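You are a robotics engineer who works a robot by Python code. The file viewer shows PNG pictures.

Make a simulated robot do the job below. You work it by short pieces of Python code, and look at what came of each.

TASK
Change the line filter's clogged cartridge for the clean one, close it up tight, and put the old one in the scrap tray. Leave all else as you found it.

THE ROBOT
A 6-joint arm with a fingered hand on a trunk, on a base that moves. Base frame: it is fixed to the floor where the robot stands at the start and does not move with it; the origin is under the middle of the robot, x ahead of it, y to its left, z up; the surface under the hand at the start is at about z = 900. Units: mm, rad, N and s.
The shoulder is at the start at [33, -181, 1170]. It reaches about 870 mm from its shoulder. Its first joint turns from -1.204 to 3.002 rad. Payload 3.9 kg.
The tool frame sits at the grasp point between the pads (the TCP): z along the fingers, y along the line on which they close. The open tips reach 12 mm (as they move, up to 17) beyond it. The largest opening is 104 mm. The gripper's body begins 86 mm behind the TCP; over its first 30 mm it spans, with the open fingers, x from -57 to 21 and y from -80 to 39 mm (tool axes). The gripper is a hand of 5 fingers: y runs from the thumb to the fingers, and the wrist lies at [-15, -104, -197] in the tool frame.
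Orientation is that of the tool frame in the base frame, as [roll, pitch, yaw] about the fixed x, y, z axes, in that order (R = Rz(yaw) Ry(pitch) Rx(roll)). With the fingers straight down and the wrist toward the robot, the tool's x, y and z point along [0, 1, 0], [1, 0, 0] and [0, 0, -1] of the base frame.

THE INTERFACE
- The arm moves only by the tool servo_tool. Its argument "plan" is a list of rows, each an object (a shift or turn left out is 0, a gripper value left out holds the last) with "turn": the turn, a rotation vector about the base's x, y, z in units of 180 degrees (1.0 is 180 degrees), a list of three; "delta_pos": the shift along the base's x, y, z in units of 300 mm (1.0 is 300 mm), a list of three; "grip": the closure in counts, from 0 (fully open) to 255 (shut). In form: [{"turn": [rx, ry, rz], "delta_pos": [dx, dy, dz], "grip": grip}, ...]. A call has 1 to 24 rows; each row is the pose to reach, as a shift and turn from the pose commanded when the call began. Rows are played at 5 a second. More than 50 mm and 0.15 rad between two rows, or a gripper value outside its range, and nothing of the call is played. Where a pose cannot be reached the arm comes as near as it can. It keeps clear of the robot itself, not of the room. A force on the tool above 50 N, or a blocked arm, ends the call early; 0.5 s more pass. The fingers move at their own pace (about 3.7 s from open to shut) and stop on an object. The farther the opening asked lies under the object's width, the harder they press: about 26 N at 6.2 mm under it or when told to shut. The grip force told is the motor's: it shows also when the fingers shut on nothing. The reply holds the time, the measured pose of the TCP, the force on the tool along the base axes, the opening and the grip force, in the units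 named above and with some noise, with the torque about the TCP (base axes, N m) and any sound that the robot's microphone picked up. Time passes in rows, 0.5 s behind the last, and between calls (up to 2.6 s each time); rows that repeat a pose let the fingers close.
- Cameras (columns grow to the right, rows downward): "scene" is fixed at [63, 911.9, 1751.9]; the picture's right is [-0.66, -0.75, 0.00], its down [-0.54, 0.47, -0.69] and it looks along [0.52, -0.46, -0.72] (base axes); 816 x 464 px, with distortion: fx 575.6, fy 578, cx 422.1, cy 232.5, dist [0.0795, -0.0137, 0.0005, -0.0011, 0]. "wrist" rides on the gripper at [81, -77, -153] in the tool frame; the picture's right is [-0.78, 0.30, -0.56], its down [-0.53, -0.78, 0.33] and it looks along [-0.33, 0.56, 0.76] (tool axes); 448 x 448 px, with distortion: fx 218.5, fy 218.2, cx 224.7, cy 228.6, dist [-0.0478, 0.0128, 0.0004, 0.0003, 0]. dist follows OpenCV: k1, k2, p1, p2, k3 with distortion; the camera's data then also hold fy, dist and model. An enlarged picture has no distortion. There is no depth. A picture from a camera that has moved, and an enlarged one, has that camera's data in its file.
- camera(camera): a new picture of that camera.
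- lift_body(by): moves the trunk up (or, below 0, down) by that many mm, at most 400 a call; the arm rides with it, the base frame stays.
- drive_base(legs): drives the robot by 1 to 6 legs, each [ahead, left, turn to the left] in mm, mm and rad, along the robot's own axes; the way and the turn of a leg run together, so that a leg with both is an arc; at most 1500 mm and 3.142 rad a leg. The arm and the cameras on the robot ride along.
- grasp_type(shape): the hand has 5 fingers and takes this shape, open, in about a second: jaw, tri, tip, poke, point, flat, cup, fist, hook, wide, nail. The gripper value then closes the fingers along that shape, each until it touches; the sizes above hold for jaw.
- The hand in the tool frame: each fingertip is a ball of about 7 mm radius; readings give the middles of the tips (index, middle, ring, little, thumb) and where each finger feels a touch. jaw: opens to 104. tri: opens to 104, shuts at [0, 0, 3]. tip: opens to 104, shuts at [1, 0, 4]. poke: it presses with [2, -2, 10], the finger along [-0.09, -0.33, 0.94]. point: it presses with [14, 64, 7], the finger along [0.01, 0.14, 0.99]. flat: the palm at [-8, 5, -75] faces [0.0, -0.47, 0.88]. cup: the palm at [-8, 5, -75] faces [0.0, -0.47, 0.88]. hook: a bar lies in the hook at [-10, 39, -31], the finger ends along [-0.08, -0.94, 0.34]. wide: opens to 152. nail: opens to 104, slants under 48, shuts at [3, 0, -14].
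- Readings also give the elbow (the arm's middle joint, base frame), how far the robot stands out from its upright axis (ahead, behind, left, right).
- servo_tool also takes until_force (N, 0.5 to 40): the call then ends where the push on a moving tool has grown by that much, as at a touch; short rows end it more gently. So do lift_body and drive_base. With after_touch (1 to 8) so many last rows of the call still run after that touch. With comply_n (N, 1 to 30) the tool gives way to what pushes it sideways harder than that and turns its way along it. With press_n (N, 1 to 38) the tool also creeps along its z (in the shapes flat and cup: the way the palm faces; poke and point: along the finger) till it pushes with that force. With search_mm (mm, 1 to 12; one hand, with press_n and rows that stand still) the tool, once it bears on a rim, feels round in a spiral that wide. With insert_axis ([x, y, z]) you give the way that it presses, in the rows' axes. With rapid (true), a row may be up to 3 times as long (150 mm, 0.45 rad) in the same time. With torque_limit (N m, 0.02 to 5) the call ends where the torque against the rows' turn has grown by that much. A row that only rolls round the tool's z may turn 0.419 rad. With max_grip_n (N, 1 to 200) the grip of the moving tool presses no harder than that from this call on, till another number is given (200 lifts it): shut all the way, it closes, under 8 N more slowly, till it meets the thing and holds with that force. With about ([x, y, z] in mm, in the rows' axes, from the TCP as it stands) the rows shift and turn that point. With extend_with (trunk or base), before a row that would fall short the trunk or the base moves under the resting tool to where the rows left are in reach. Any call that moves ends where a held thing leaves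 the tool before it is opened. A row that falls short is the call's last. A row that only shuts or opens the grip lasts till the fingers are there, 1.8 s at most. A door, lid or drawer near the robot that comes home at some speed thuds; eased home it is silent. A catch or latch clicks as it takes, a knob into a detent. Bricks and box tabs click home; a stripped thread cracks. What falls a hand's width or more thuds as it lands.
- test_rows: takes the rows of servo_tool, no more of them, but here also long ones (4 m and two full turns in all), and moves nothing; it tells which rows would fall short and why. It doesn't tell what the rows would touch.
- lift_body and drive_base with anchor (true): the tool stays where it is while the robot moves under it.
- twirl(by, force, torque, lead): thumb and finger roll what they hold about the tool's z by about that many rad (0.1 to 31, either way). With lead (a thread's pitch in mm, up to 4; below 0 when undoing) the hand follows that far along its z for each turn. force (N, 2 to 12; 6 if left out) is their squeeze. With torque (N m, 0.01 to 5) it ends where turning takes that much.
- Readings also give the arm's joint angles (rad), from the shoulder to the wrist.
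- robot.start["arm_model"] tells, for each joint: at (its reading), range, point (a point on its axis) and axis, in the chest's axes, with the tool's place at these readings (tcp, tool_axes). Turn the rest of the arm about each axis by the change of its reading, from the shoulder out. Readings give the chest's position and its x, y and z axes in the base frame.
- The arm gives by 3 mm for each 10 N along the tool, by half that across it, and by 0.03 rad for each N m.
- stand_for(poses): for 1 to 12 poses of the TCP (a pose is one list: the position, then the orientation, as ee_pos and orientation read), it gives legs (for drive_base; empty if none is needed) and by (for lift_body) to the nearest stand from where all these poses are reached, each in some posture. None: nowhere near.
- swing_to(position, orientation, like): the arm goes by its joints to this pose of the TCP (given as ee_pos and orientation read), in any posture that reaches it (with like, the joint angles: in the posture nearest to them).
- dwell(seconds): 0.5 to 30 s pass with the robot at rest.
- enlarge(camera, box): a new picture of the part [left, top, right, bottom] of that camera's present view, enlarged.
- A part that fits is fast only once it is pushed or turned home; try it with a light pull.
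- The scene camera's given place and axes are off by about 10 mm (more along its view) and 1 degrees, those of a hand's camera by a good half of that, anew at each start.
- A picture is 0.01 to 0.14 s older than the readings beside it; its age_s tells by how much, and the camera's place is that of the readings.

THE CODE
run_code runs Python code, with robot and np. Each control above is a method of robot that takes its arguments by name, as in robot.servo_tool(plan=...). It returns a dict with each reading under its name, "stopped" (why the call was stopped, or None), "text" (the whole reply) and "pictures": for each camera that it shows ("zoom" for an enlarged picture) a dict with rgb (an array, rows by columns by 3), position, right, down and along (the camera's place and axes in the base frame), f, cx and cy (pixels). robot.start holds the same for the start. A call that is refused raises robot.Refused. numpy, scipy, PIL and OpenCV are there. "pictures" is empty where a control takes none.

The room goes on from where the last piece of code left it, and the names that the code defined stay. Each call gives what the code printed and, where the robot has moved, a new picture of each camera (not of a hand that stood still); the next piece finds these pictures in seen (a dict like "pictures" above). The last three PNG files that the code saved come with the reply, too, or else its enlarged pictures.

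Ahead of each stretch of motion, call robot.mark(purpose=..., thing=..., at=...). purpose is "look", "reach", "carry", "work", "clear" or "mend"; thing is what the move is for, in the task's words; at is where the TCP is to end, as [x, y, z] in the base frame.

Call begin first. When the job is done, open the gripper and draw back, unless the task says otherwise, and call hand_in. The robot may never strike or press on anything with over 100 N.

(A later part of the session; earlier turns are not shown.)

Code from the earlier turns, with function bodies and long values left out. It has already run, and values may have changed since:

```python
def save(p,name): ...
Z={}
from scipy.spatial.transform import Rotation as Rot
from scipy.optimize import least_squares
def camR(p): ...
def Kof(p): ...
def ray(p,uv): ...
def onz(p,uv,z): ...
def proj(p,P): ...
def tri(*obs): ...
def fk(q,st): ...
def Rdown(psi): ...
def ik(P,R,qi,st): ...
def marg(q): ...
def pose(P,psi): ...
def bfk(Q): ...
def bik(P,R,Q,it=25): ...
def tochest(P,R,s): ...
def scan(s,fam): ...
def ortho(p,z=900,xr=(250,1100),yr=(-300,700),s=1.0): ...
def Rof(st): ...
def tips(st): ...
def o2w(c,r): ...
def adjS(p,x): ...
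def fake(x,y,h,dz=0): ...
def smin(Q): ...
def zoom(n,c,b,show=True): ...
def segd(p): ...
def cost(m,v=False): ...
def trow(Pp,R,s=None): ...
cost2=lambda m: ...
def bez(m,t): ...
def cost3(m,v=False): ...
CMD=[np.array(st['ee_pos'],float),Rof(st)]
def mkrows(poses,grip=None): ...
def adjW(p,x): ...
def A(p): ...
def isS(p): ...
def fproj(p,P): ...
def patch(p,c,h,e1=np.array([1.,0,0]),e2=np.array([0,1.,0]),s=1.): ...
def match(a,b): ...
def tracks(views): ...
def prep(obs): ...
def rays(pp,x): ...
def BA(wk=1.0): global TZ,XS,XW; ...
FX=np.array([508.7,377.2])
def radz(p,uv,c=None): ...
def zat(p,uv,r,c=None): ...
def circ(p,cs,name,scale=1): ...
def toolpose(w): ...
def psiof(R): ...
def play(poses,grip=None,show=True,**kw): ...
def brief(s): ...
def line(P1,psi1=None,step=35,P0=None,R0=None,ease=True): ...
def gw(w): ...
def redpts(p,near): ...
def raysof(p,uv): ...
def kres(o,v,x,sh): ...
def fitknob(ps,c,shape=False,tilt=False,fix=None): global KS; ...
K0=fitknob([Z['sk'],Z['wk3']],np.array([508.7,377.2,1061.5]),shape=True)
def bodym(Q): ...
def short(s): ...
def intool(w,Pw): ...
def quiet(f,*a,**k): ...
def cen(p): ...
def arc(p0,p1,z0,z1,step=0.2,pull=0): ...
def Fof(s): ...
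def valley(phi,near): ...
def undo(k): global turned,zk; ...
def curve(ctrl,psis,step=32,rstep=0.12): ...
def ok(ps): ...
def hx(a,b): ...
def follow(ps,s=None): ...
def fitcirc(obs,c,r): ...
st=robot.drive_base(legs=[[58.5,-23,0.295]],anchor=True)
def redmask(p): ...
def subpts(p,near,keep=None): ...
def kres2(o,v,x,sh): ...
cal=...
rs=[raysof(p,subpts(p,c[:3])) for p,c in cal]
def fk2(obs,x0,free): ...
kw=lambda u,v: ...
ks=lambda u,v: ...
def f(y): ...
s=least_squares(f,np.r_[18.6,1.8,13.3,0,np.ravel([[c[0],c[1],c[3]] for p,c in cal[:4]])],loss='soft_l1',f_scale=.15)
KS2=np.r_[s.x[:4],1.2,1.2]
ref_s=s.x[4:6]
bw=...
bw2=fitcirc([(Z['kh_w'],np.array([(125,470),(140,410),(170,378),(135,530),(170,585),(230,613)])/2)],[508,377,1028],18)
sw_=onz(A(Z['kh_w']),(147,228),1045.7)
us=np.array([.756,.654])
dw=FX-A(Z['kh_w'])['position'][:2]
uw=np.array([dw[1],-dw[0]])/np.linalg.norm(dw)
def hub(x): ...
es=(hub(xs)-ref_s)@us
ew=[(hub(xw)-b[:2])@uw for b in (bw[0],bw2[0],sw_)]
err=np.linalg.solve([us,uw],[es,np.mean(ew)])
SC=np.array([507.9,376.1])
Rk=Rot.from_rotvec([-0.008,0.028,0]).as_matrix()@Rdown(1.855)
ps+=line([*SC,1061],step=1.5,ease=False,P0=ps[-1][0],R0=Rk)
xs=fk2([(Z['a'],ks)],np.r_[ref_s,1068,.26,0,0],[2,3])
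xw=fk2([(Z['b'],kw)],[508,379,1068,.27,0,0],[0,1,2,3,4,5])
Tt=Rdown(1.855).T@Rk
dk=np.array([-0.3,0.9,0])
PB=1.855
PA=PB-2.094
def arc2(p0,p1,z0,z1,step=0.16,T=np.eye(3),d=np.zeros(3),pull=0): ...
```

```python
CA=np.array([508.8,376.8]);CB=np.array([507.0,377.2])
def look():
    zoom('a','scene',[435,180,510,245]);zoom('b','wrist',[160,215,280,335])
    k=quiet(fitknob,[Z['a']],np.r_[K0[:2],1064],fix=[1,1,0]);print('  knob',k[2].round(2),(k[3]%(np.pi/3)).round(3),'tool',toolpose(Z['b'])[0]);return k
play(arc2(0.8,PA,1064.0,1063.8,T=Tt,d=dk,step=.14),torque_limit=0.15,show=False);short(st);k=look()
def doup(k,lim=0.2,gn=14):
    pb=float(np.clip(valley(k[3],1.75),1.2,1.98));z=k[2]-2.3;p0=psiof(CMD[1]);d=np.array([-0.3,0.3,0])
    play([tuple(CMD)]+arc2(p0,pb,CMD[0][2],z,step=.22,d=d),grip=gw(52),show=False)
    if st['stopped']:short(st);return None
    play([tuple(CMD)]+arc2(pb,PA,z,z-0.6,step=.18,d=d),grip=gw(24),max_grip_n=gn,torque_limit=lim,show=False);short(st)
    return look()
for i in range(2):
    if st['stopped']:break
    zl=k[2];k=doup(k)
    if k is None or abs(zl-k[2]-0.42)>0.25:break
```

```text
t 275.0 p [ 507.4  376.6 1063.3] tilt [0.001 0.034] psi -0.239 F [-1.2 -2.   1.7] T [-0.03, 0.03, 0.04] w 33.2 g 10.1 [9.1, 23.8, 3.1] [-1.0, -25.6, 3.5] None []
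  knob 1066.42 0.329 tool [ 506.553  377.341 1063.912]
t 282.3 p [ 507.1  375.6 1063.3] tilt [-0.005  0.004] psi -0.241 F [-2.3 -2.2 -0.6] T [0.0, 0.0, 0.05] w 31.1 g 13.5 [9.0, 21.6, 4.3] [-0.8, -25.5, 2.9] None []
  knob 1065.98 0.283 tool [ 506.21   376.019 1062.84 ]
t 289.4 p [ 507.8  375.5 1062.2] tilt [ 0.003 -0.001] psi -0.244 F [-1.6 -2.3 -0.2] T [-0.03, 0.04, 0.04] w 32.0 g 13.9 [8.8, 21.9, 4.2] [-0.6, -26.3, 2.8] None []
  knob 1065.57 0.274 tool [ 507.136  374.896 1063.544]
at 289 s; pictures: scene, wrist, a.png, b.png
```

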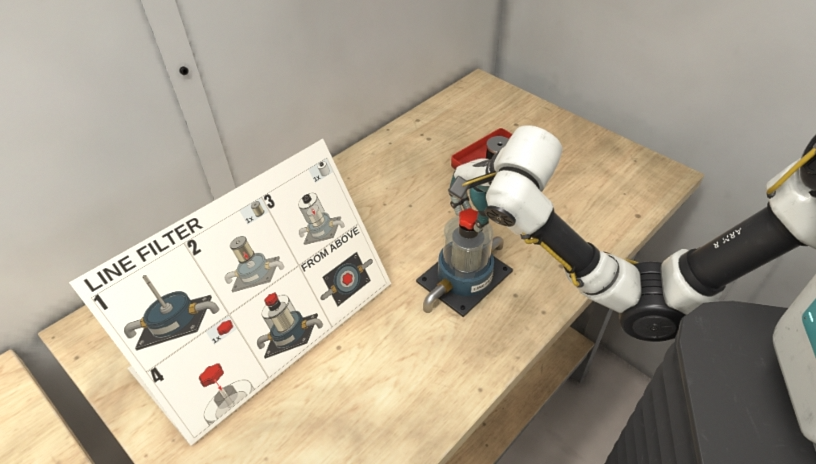

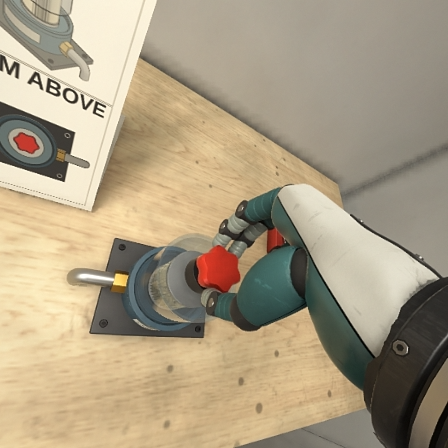

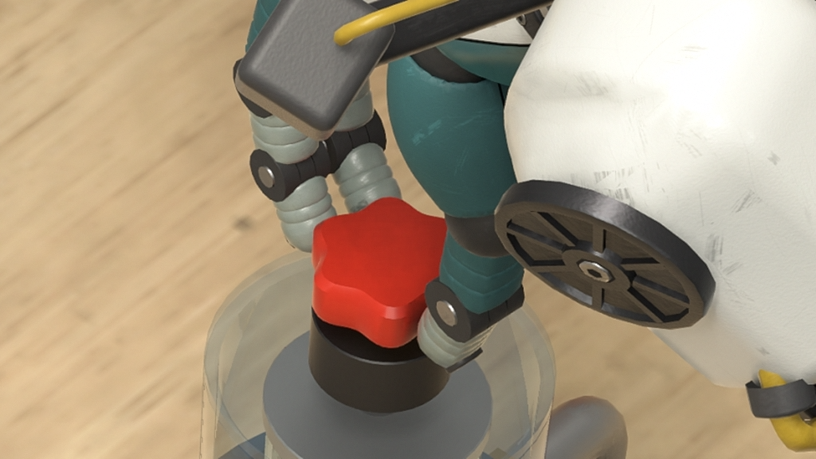

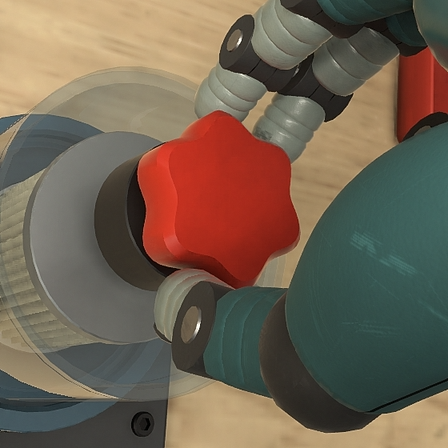

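```python
CA=np.array([508.2,376.1])
for i in range(10):
    zl=k[2];k=doup(k)
    if k is None or st['stopped'] or abs(zl-k[2]-0.42)>0.15 or abs(st['torque'][2])>0.13 or k[2]<1062.15:break
```

```text
t 296.2 p [ 506.6  375.5 1061.8] tilt [-0.001  0.002] psi -0.237 F [-3.1 -2.4  1.7] T [0.0, -0.02, 0.02] w 34.3 g 14.5 [8.8, 23.6, 3.0] [-0.4, -25.0, 3.2] None []
  knob 1065.16 0.275 tool [ 506.817  375.725 1062.263]
t 303.0 p [ 506.5  376.6 1062.7] tilt [-0.005  0.   ] psi -0.240 F [-0.5  1.8  1.8] T [0.0, -0.03, 0.01] w 34.6 g 13.9 [9.1, 23.4, 4.1] [-0.2, -25.7, 1.9] None []
  knob 1064.72 0.309 tool [ 507.422  377.358 1061.759]
t 309.7 p [ 506.6  375.5 1061.4] tilt [0.001 0.005] psi -0.246 F [-3.3  1.1 -0.6] T [-0.01, 0.0, 0.0] w 34.4 g 14.0 [7.4, 22.7, 4.6] [-0.6, -25.3, 3.5] None []
  knob 1064.37 0.277 tool [ 506.989  375.74  1060.41 ]
t 317.3 p [ 507.3  375.5 1060.9] tilt [0.007 0.001] psi -0.239 F [-1.5 -2.6 -0.3] T [0.01, 0.07, 0.06] w 33.4 g 14.7 [8.4, 23.2, 2.5] [0.4, -25.5, 3.4] None []
  knob 1063.9 0.272 tool [ 505.472  373.525 1061.695]
t 324.4 p [ 507.3  375.4 1060.1] tilt [-0.003 -0.001] psi -0.241 F [-1.2 -0.4 -0.8] T [-0.06, 0.01, 0.01] w 34.5 g 13.8 [9.0, 23.0, 3.0] [-0.5, -26.1, 2.8] None []
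  knob 1063.47 0.284 tool [ 506.602  375.101 1059.545]
t 331.6 p [ 507.6  375.8 1059.6] tilt [-0.002 -0.002] psi -0.240 F [-2.4  2.1  0.2] T [-0.01, -0.03, 0.04] w 33.3 g 11.3 [8.9, 22.6, 3.8] [0.2, -26.1, 3.2] None []
  knob 1063.06 0.328 tool [ 507.057  376.275 1060.941]
t 338.4 p [ 508.8  376.  1059. ] tilt [-0.001  0.008] psi -0.239 F [-2.5  1.9  0.7] T [0.04, -0.01, 0.04] w 33.7 g 14.2 [8.2, 23.4, 4.0] [0.3, -25.4, 2.0] None []
  knob 1062.67 0.341 tool [ 507.322  375.128 1059.486]
t 345.2 p [ 506.4  376.2 1058.6] tilt [0.003 0.001] psi -0.246 F [-2.8  0.1  1.1] T [-0.01, -0.01, 0.05] w 32.7 g 13.8 [9.6, 23.2, 4.3] [-0.5, -24.8, 2.4] None []
  knob 1062.25 0.267 tool [ 503.911  375.427 1058.344]
t 352.1 p [ 507.8  376.3 1057.4] tilt [0.003 0.003] psi -0.240 F [-3.6  1.3  1.1] T [0.01, -0.01, 0.02] w 33.3 g 13.7 [8.0, 22.2, 4.2] [0.4, -26.5, 3.1] None []
  knob 1061.85 0.338 tool [ 507.664  375.768 1058.072]
at 352 s; pictures: scene, wrist, a.png, b.png
```

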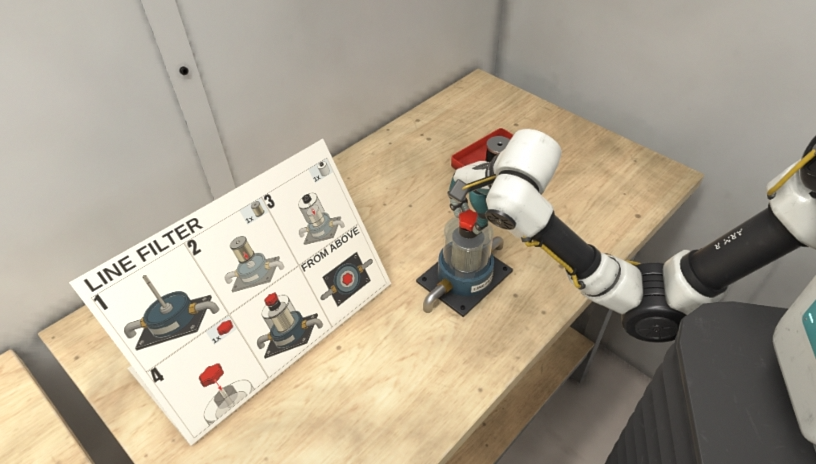

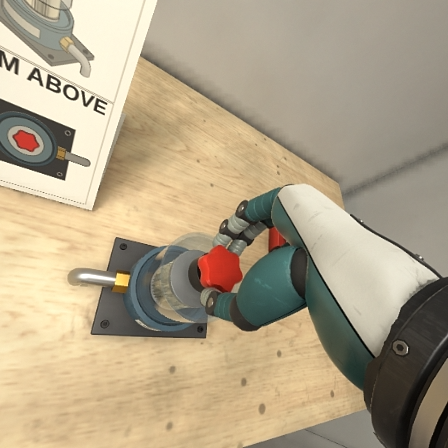

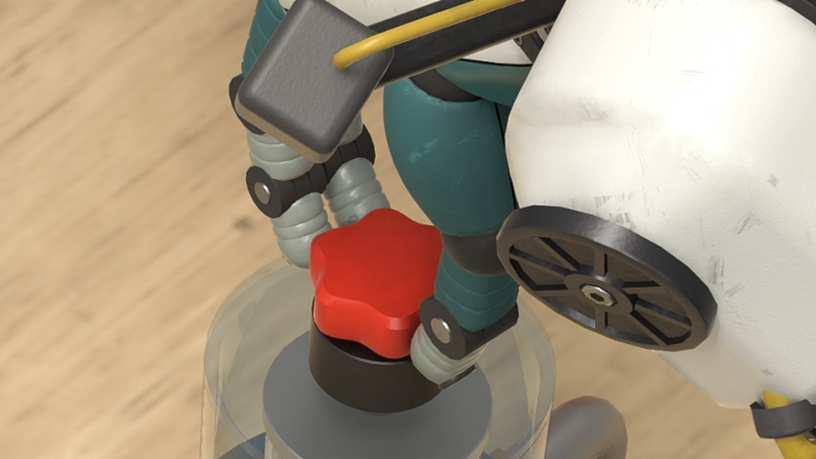

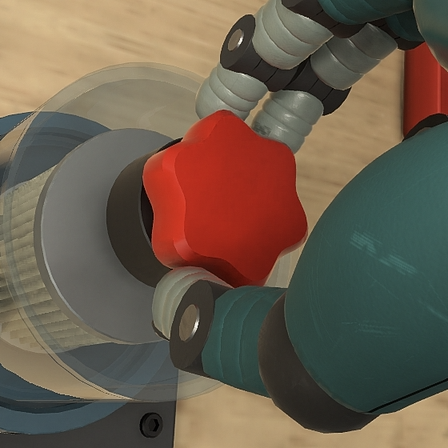

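```python
pb=float(valley(k[3],1.75));z=k[2]-2.3;d=np.array([-0.3,0.3,0])
play([tuple(CMD)]+arc2(PA,pb,CMD[0][2],z,step=.22,d=d),grip=gw(52),show=False);short(st)
play([tuple(CMD)]+arc2(pb,0.55,z,z-0.3,step=.07,d=d),grip=gw(18),max_grip_n=26,torque_limit=0.45);print(psiof(Rof(st)),pb);k=look()
```

```text
t 355.3 p [ 506.2  376.4 1058.2] tilt [0.001 0.004] psi 1.912 F [ 0.1 -0.2  0.2] T [-0.01, -0.03, 0.02] w 52.0 g 0.1 [7.4, 32.4, 3.7] [-0.5, -34.3, 2.6] None []
time: 361.6 | ee_pos: [506.1, 378.4, 1057.7] | orientation: [3.141, -0.003, 2.132] | ft_force: [-4.5, 4.8, -0.5] | torque: [0.02, -0.04, 0.36] | width: 29.0 | grasp_force: 25.3 | shape: tri | fingertips: [[9.1, 20.6, 4.2], [-7.8, 22.5, 4.1], [-24.4, -3.4, -65.7], [-37.3, -4.8, -71.0], [-0.5, -25.4, 2.9]] | touch: [[7.3, 17.4, 4.1], [-8.0, 19.0, 3.8], -, -, [-1.4, -20.5, 3.3]] | joint angles: [0.154, 0.501, 0.0, 2.21, 0.37, -1.676, 0.38] | joints allow a turn about the tool's z of: [1.222, -1.571]
0.561201895246793 1.909211180551575
  knob 1061.56 0.242 tool [ 505.126  377.947 1057.633]
at 362 s; pictures: scene, wrist, a.png, b.png
```

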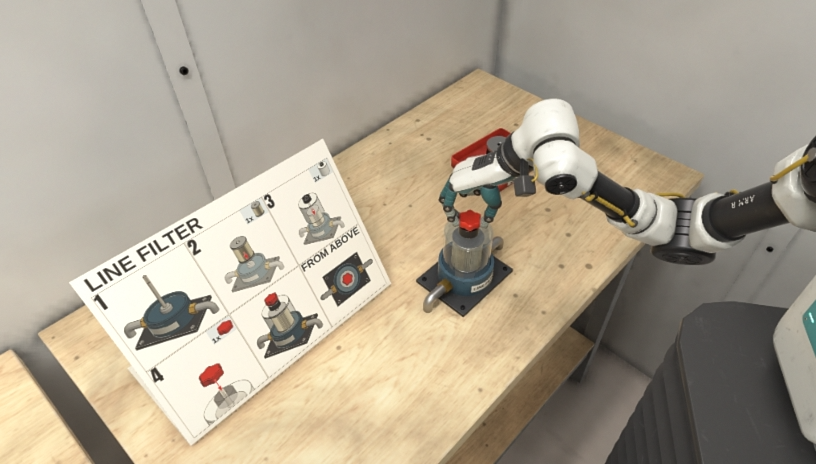

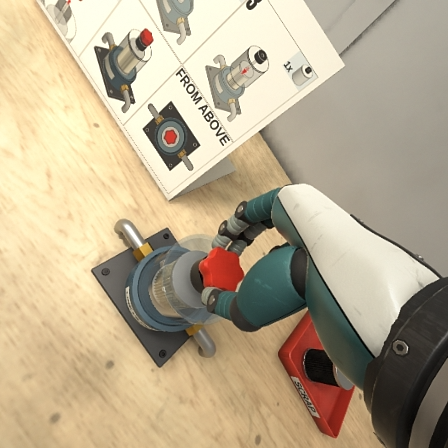

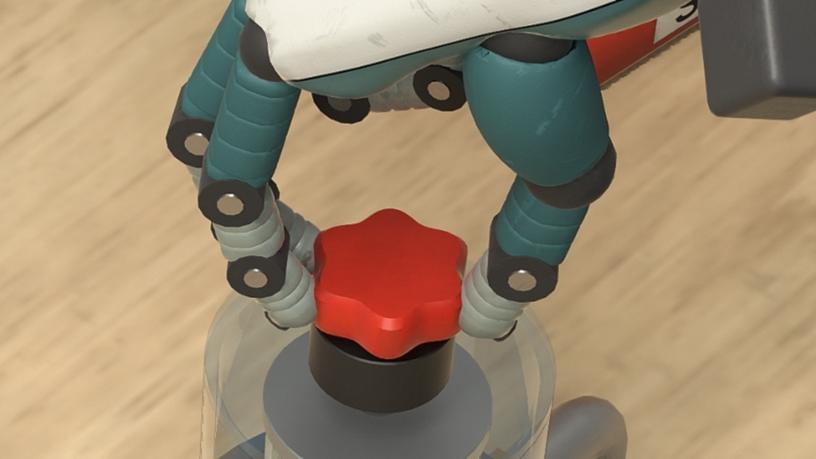

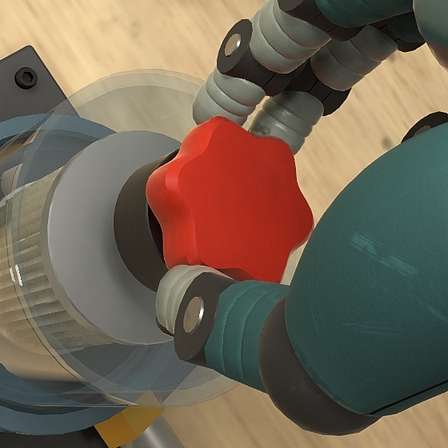

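```python
c=CMD[0]+[-0.6,0.6,0]
play([(c,Rdown(p)) for p in np.linspace(0.52,0.31,8)],torque_limit=0.15);print(psiof(Rof(st)));k=look()
```

```text
time: 363.9 | ee_pos: [506.0, 380.0, 1058.6] | orientation: [3.14, -0.004, 1.9] | ft_force: [-3.1, 5.1, 0.6] | torque: [0.03, -0.04, 0.49] | width: 28.9 | grasp_force: 25.7 | shape: tri | fingertips: [[9.1, 19.1, 3.5], [-6.7, 24.4, 4.0], [-24.4, -3.4, -65.7], [-37.3, -4.8, -71.0], [-0.5, -25.4, 2.9]] | touch: [[7.1, 16.9, 3.0], [-7.8, 20.0, 3.8], -, -, [0.2, -19.9, 3.4]] | joint angles: [0.206, 0.328, 0.0, 2.182, 0.096, -1.777, 0.435] | joints allow a turn about the tool's z of: [1.047, -1.92]
0.3291973026023459
  knob 1061.57 0.118 tool [ 505.397  380.069 1057.504]
at 364 s; pictures: scene, wrist, a.png, b.png
```

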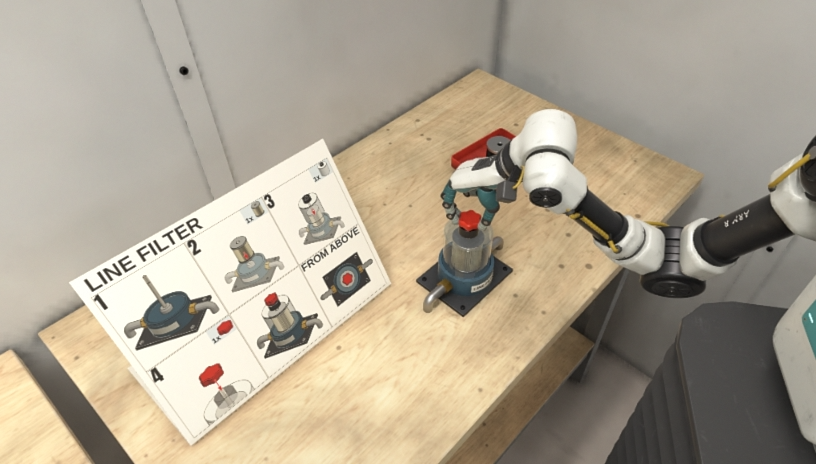

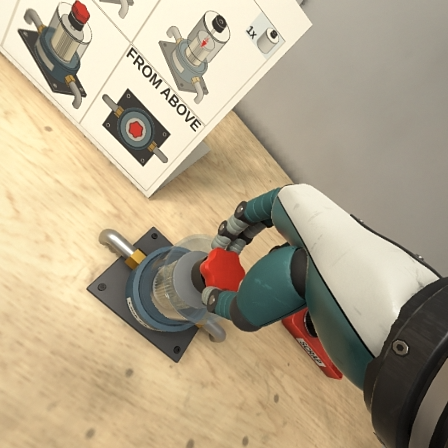

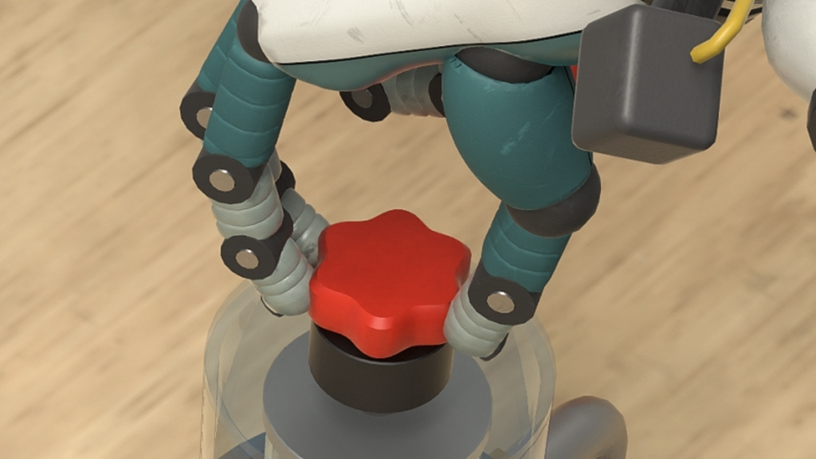

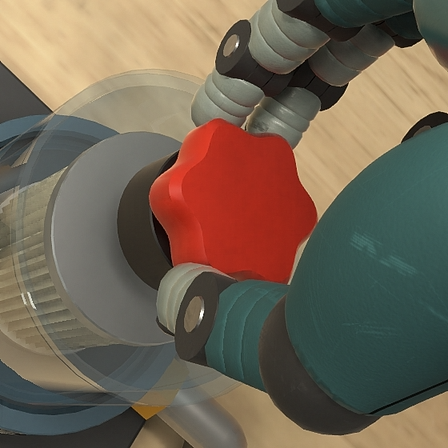

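```python
robot.mark(purpose='clear',thing="line filter's knob",at=[490,280,1160])
play([tuple(CMD)],grip=gw(56),show=False);short(st)
ps=curve([[507,377,1135],[490,280,1160]],[0.5,0.75],step=25)
if ok(ps): play(ps,grip=0,show=False);short(st)
zoom('sk2','scene',[440,200,500,250],False);fitknob([Z['sk2']],K0[:3],fix=[1,1,0]);fitknob([Z['sk']],K0[:3],fix=[1,1,0])
zoom('a','scene',[405,195,525,325]);zoom('b','wrist',[40,120,330,448]);zoom('c','scene',[440,110,570,200])
```

```text
t 366.2 p [ 505.5  380.5 1058.7] tilt [0.001 0.008] psi 0.339 F [ 0.14 -0.01 -0.38] T [0.01, -0.01, 0.0] w 55.6 g 0.0 [8.7, 35.2, 3.6] [-0.3, -35.9, 3.3] None []
9 would fall short: row 5, 6, 7, 8, 9 (row 5: the arm can't take that pose from this posture; short by 4.0 mm and 0.017 rad; the last pose is in reach with the trunk moved by -250.0 mm; with extend_with the robot looks for a place from which the rows are in reach)
knob [ 508.866  377.134 1061.648    1.169   -0.       0.      18.586    1.787   13.307    0.021] med 0.23
knob [ 508.866  377.134 1061.75     0.603   -0.       0.      18.586    1.787   13.307    0.021] med 0.21
at 366 s; pictures: scene, wrist, a.png, b.png, c.png
```

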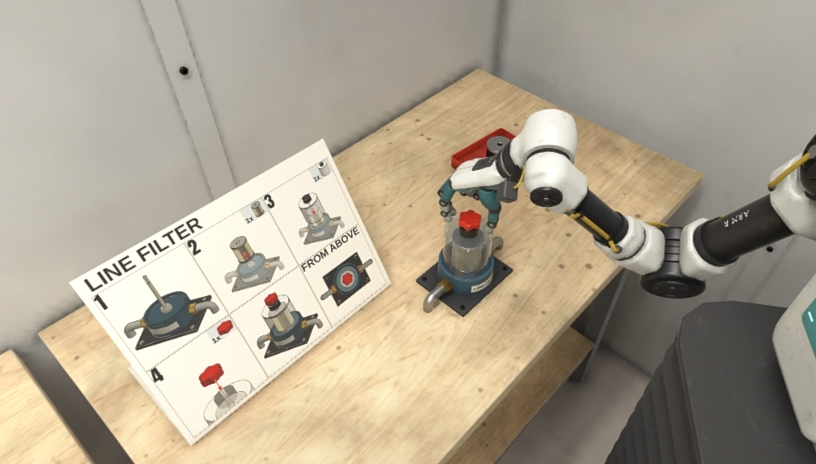

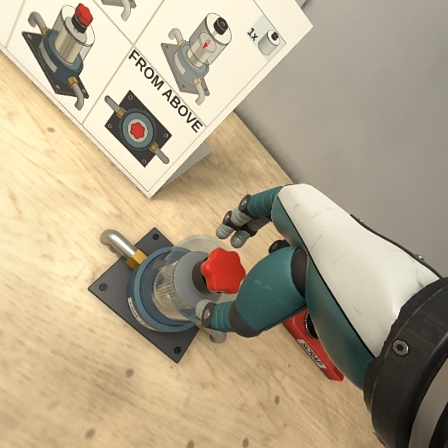

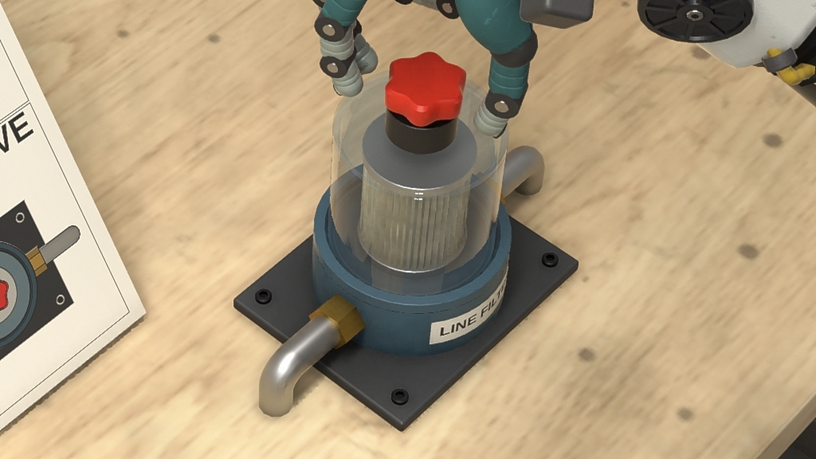

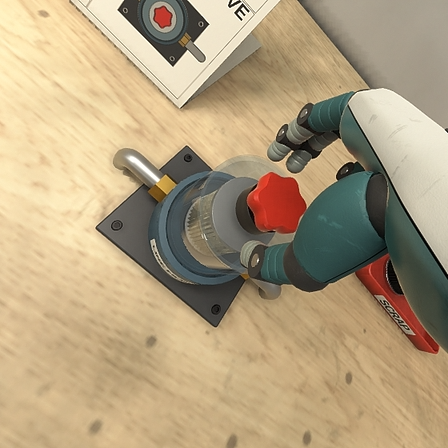

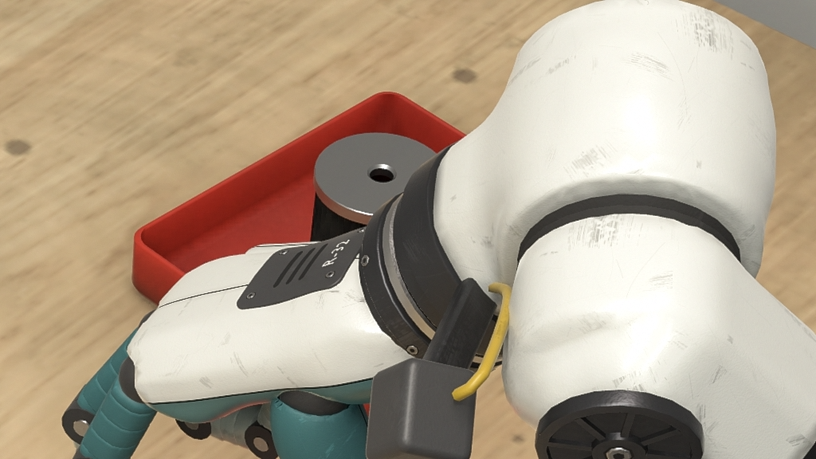

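```python
c0=CMD[0].copy();R0=CMD[1];ax=np.array([np.sin(0.4),-np.cos(0.4),0]);t=np.arange(1,11)/10;t=0.4*t+0.6*(0.5-0.5*np.cos(np.pi*t))
ps=[(c0+np.array([0,-15*u*u,170*u]),Rot.from_rotvec(ax*0.45*max(0,(u-.12)/.88)).as_matrix()@R0) for u in t];o=follow(ps);print(o[[0,4,-1]])
robot.mark(purpose='clear',thing="line filter's knob",at=[float(x) for x in ps[-1][0]])
if ok(ps): play(ps,grip=0,show=False);short(st)
zoom('sk2','scene',[440,200,500,250],False);fitknob([Z['sk2']],K0[:3],fix=[1,1,0])
zoom('a','scene',[405,195,525,325]);zoom('c','scene',[440,120,555,200])
```

```text
[[ 0.238  0.324  2.177  0.085 -1.811  0.435  0.     0.234]
 [ 0.28   0.382  2.345  0.076 -1.835  0.471  0.     0.169]
 [ 0.299  0.545  2.507  0.104 -1.775  0.595  0.     0.097]]
10 every row is in reach
t 368.8 p [ 508.5  361.5 1229.6] tilt [0.403 0.166] psi 0.299 F [0.1 0.2 0.4] T [-0.01, 0.02, 0.03] w 96.3 g 0.0 [7.3, 59.1, 2.9] [0.5, -59.7, 0.7] None []
knob [ 508.866  377.134 1061.681    0.125   -0.       0.      18.586    1.787   13.307    0.021] med 0.2
at 369 s; pictures: scene, wrist, a.png, c.png
```

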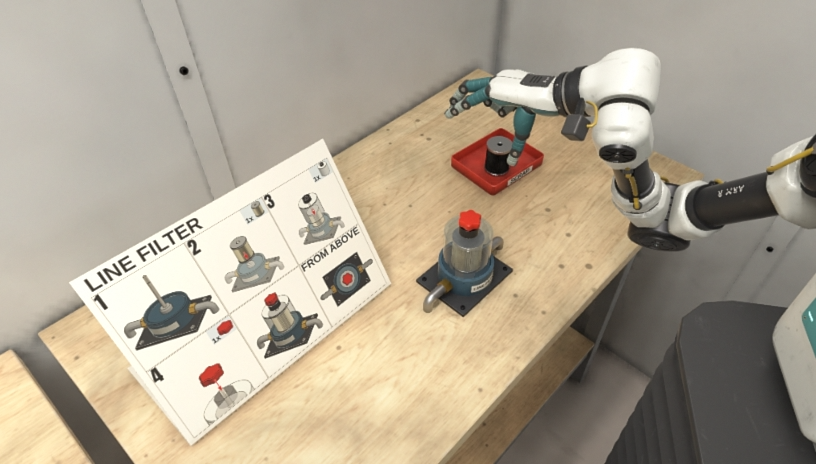

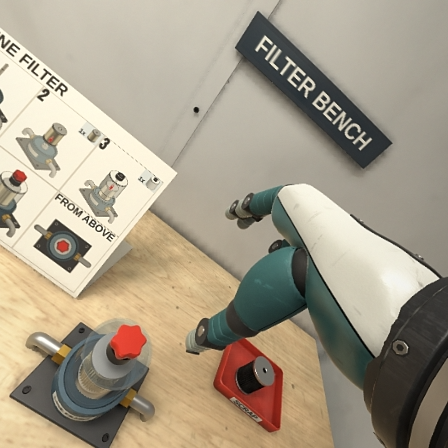

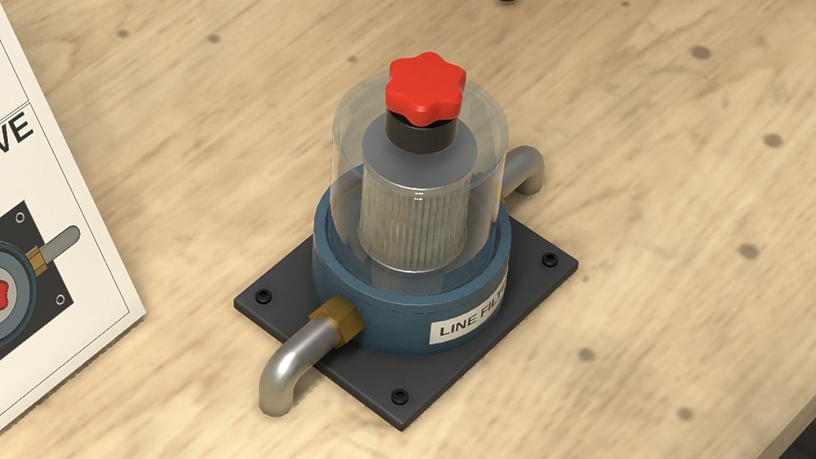

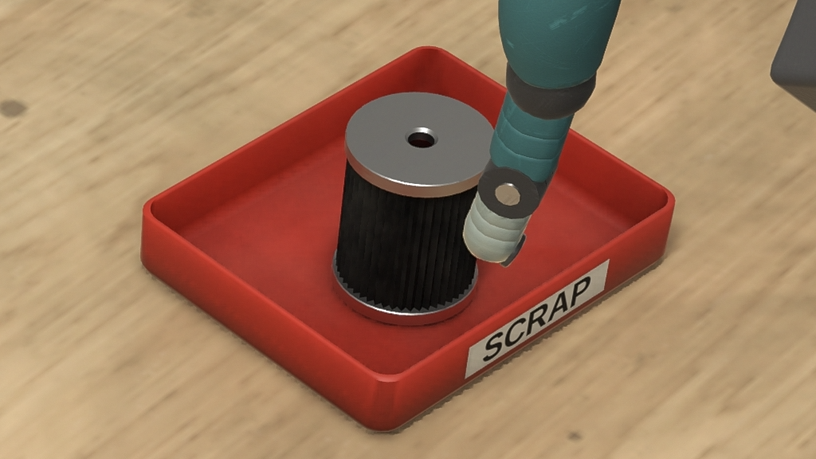

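Request:
hand_in()

```text
Handed in.
```

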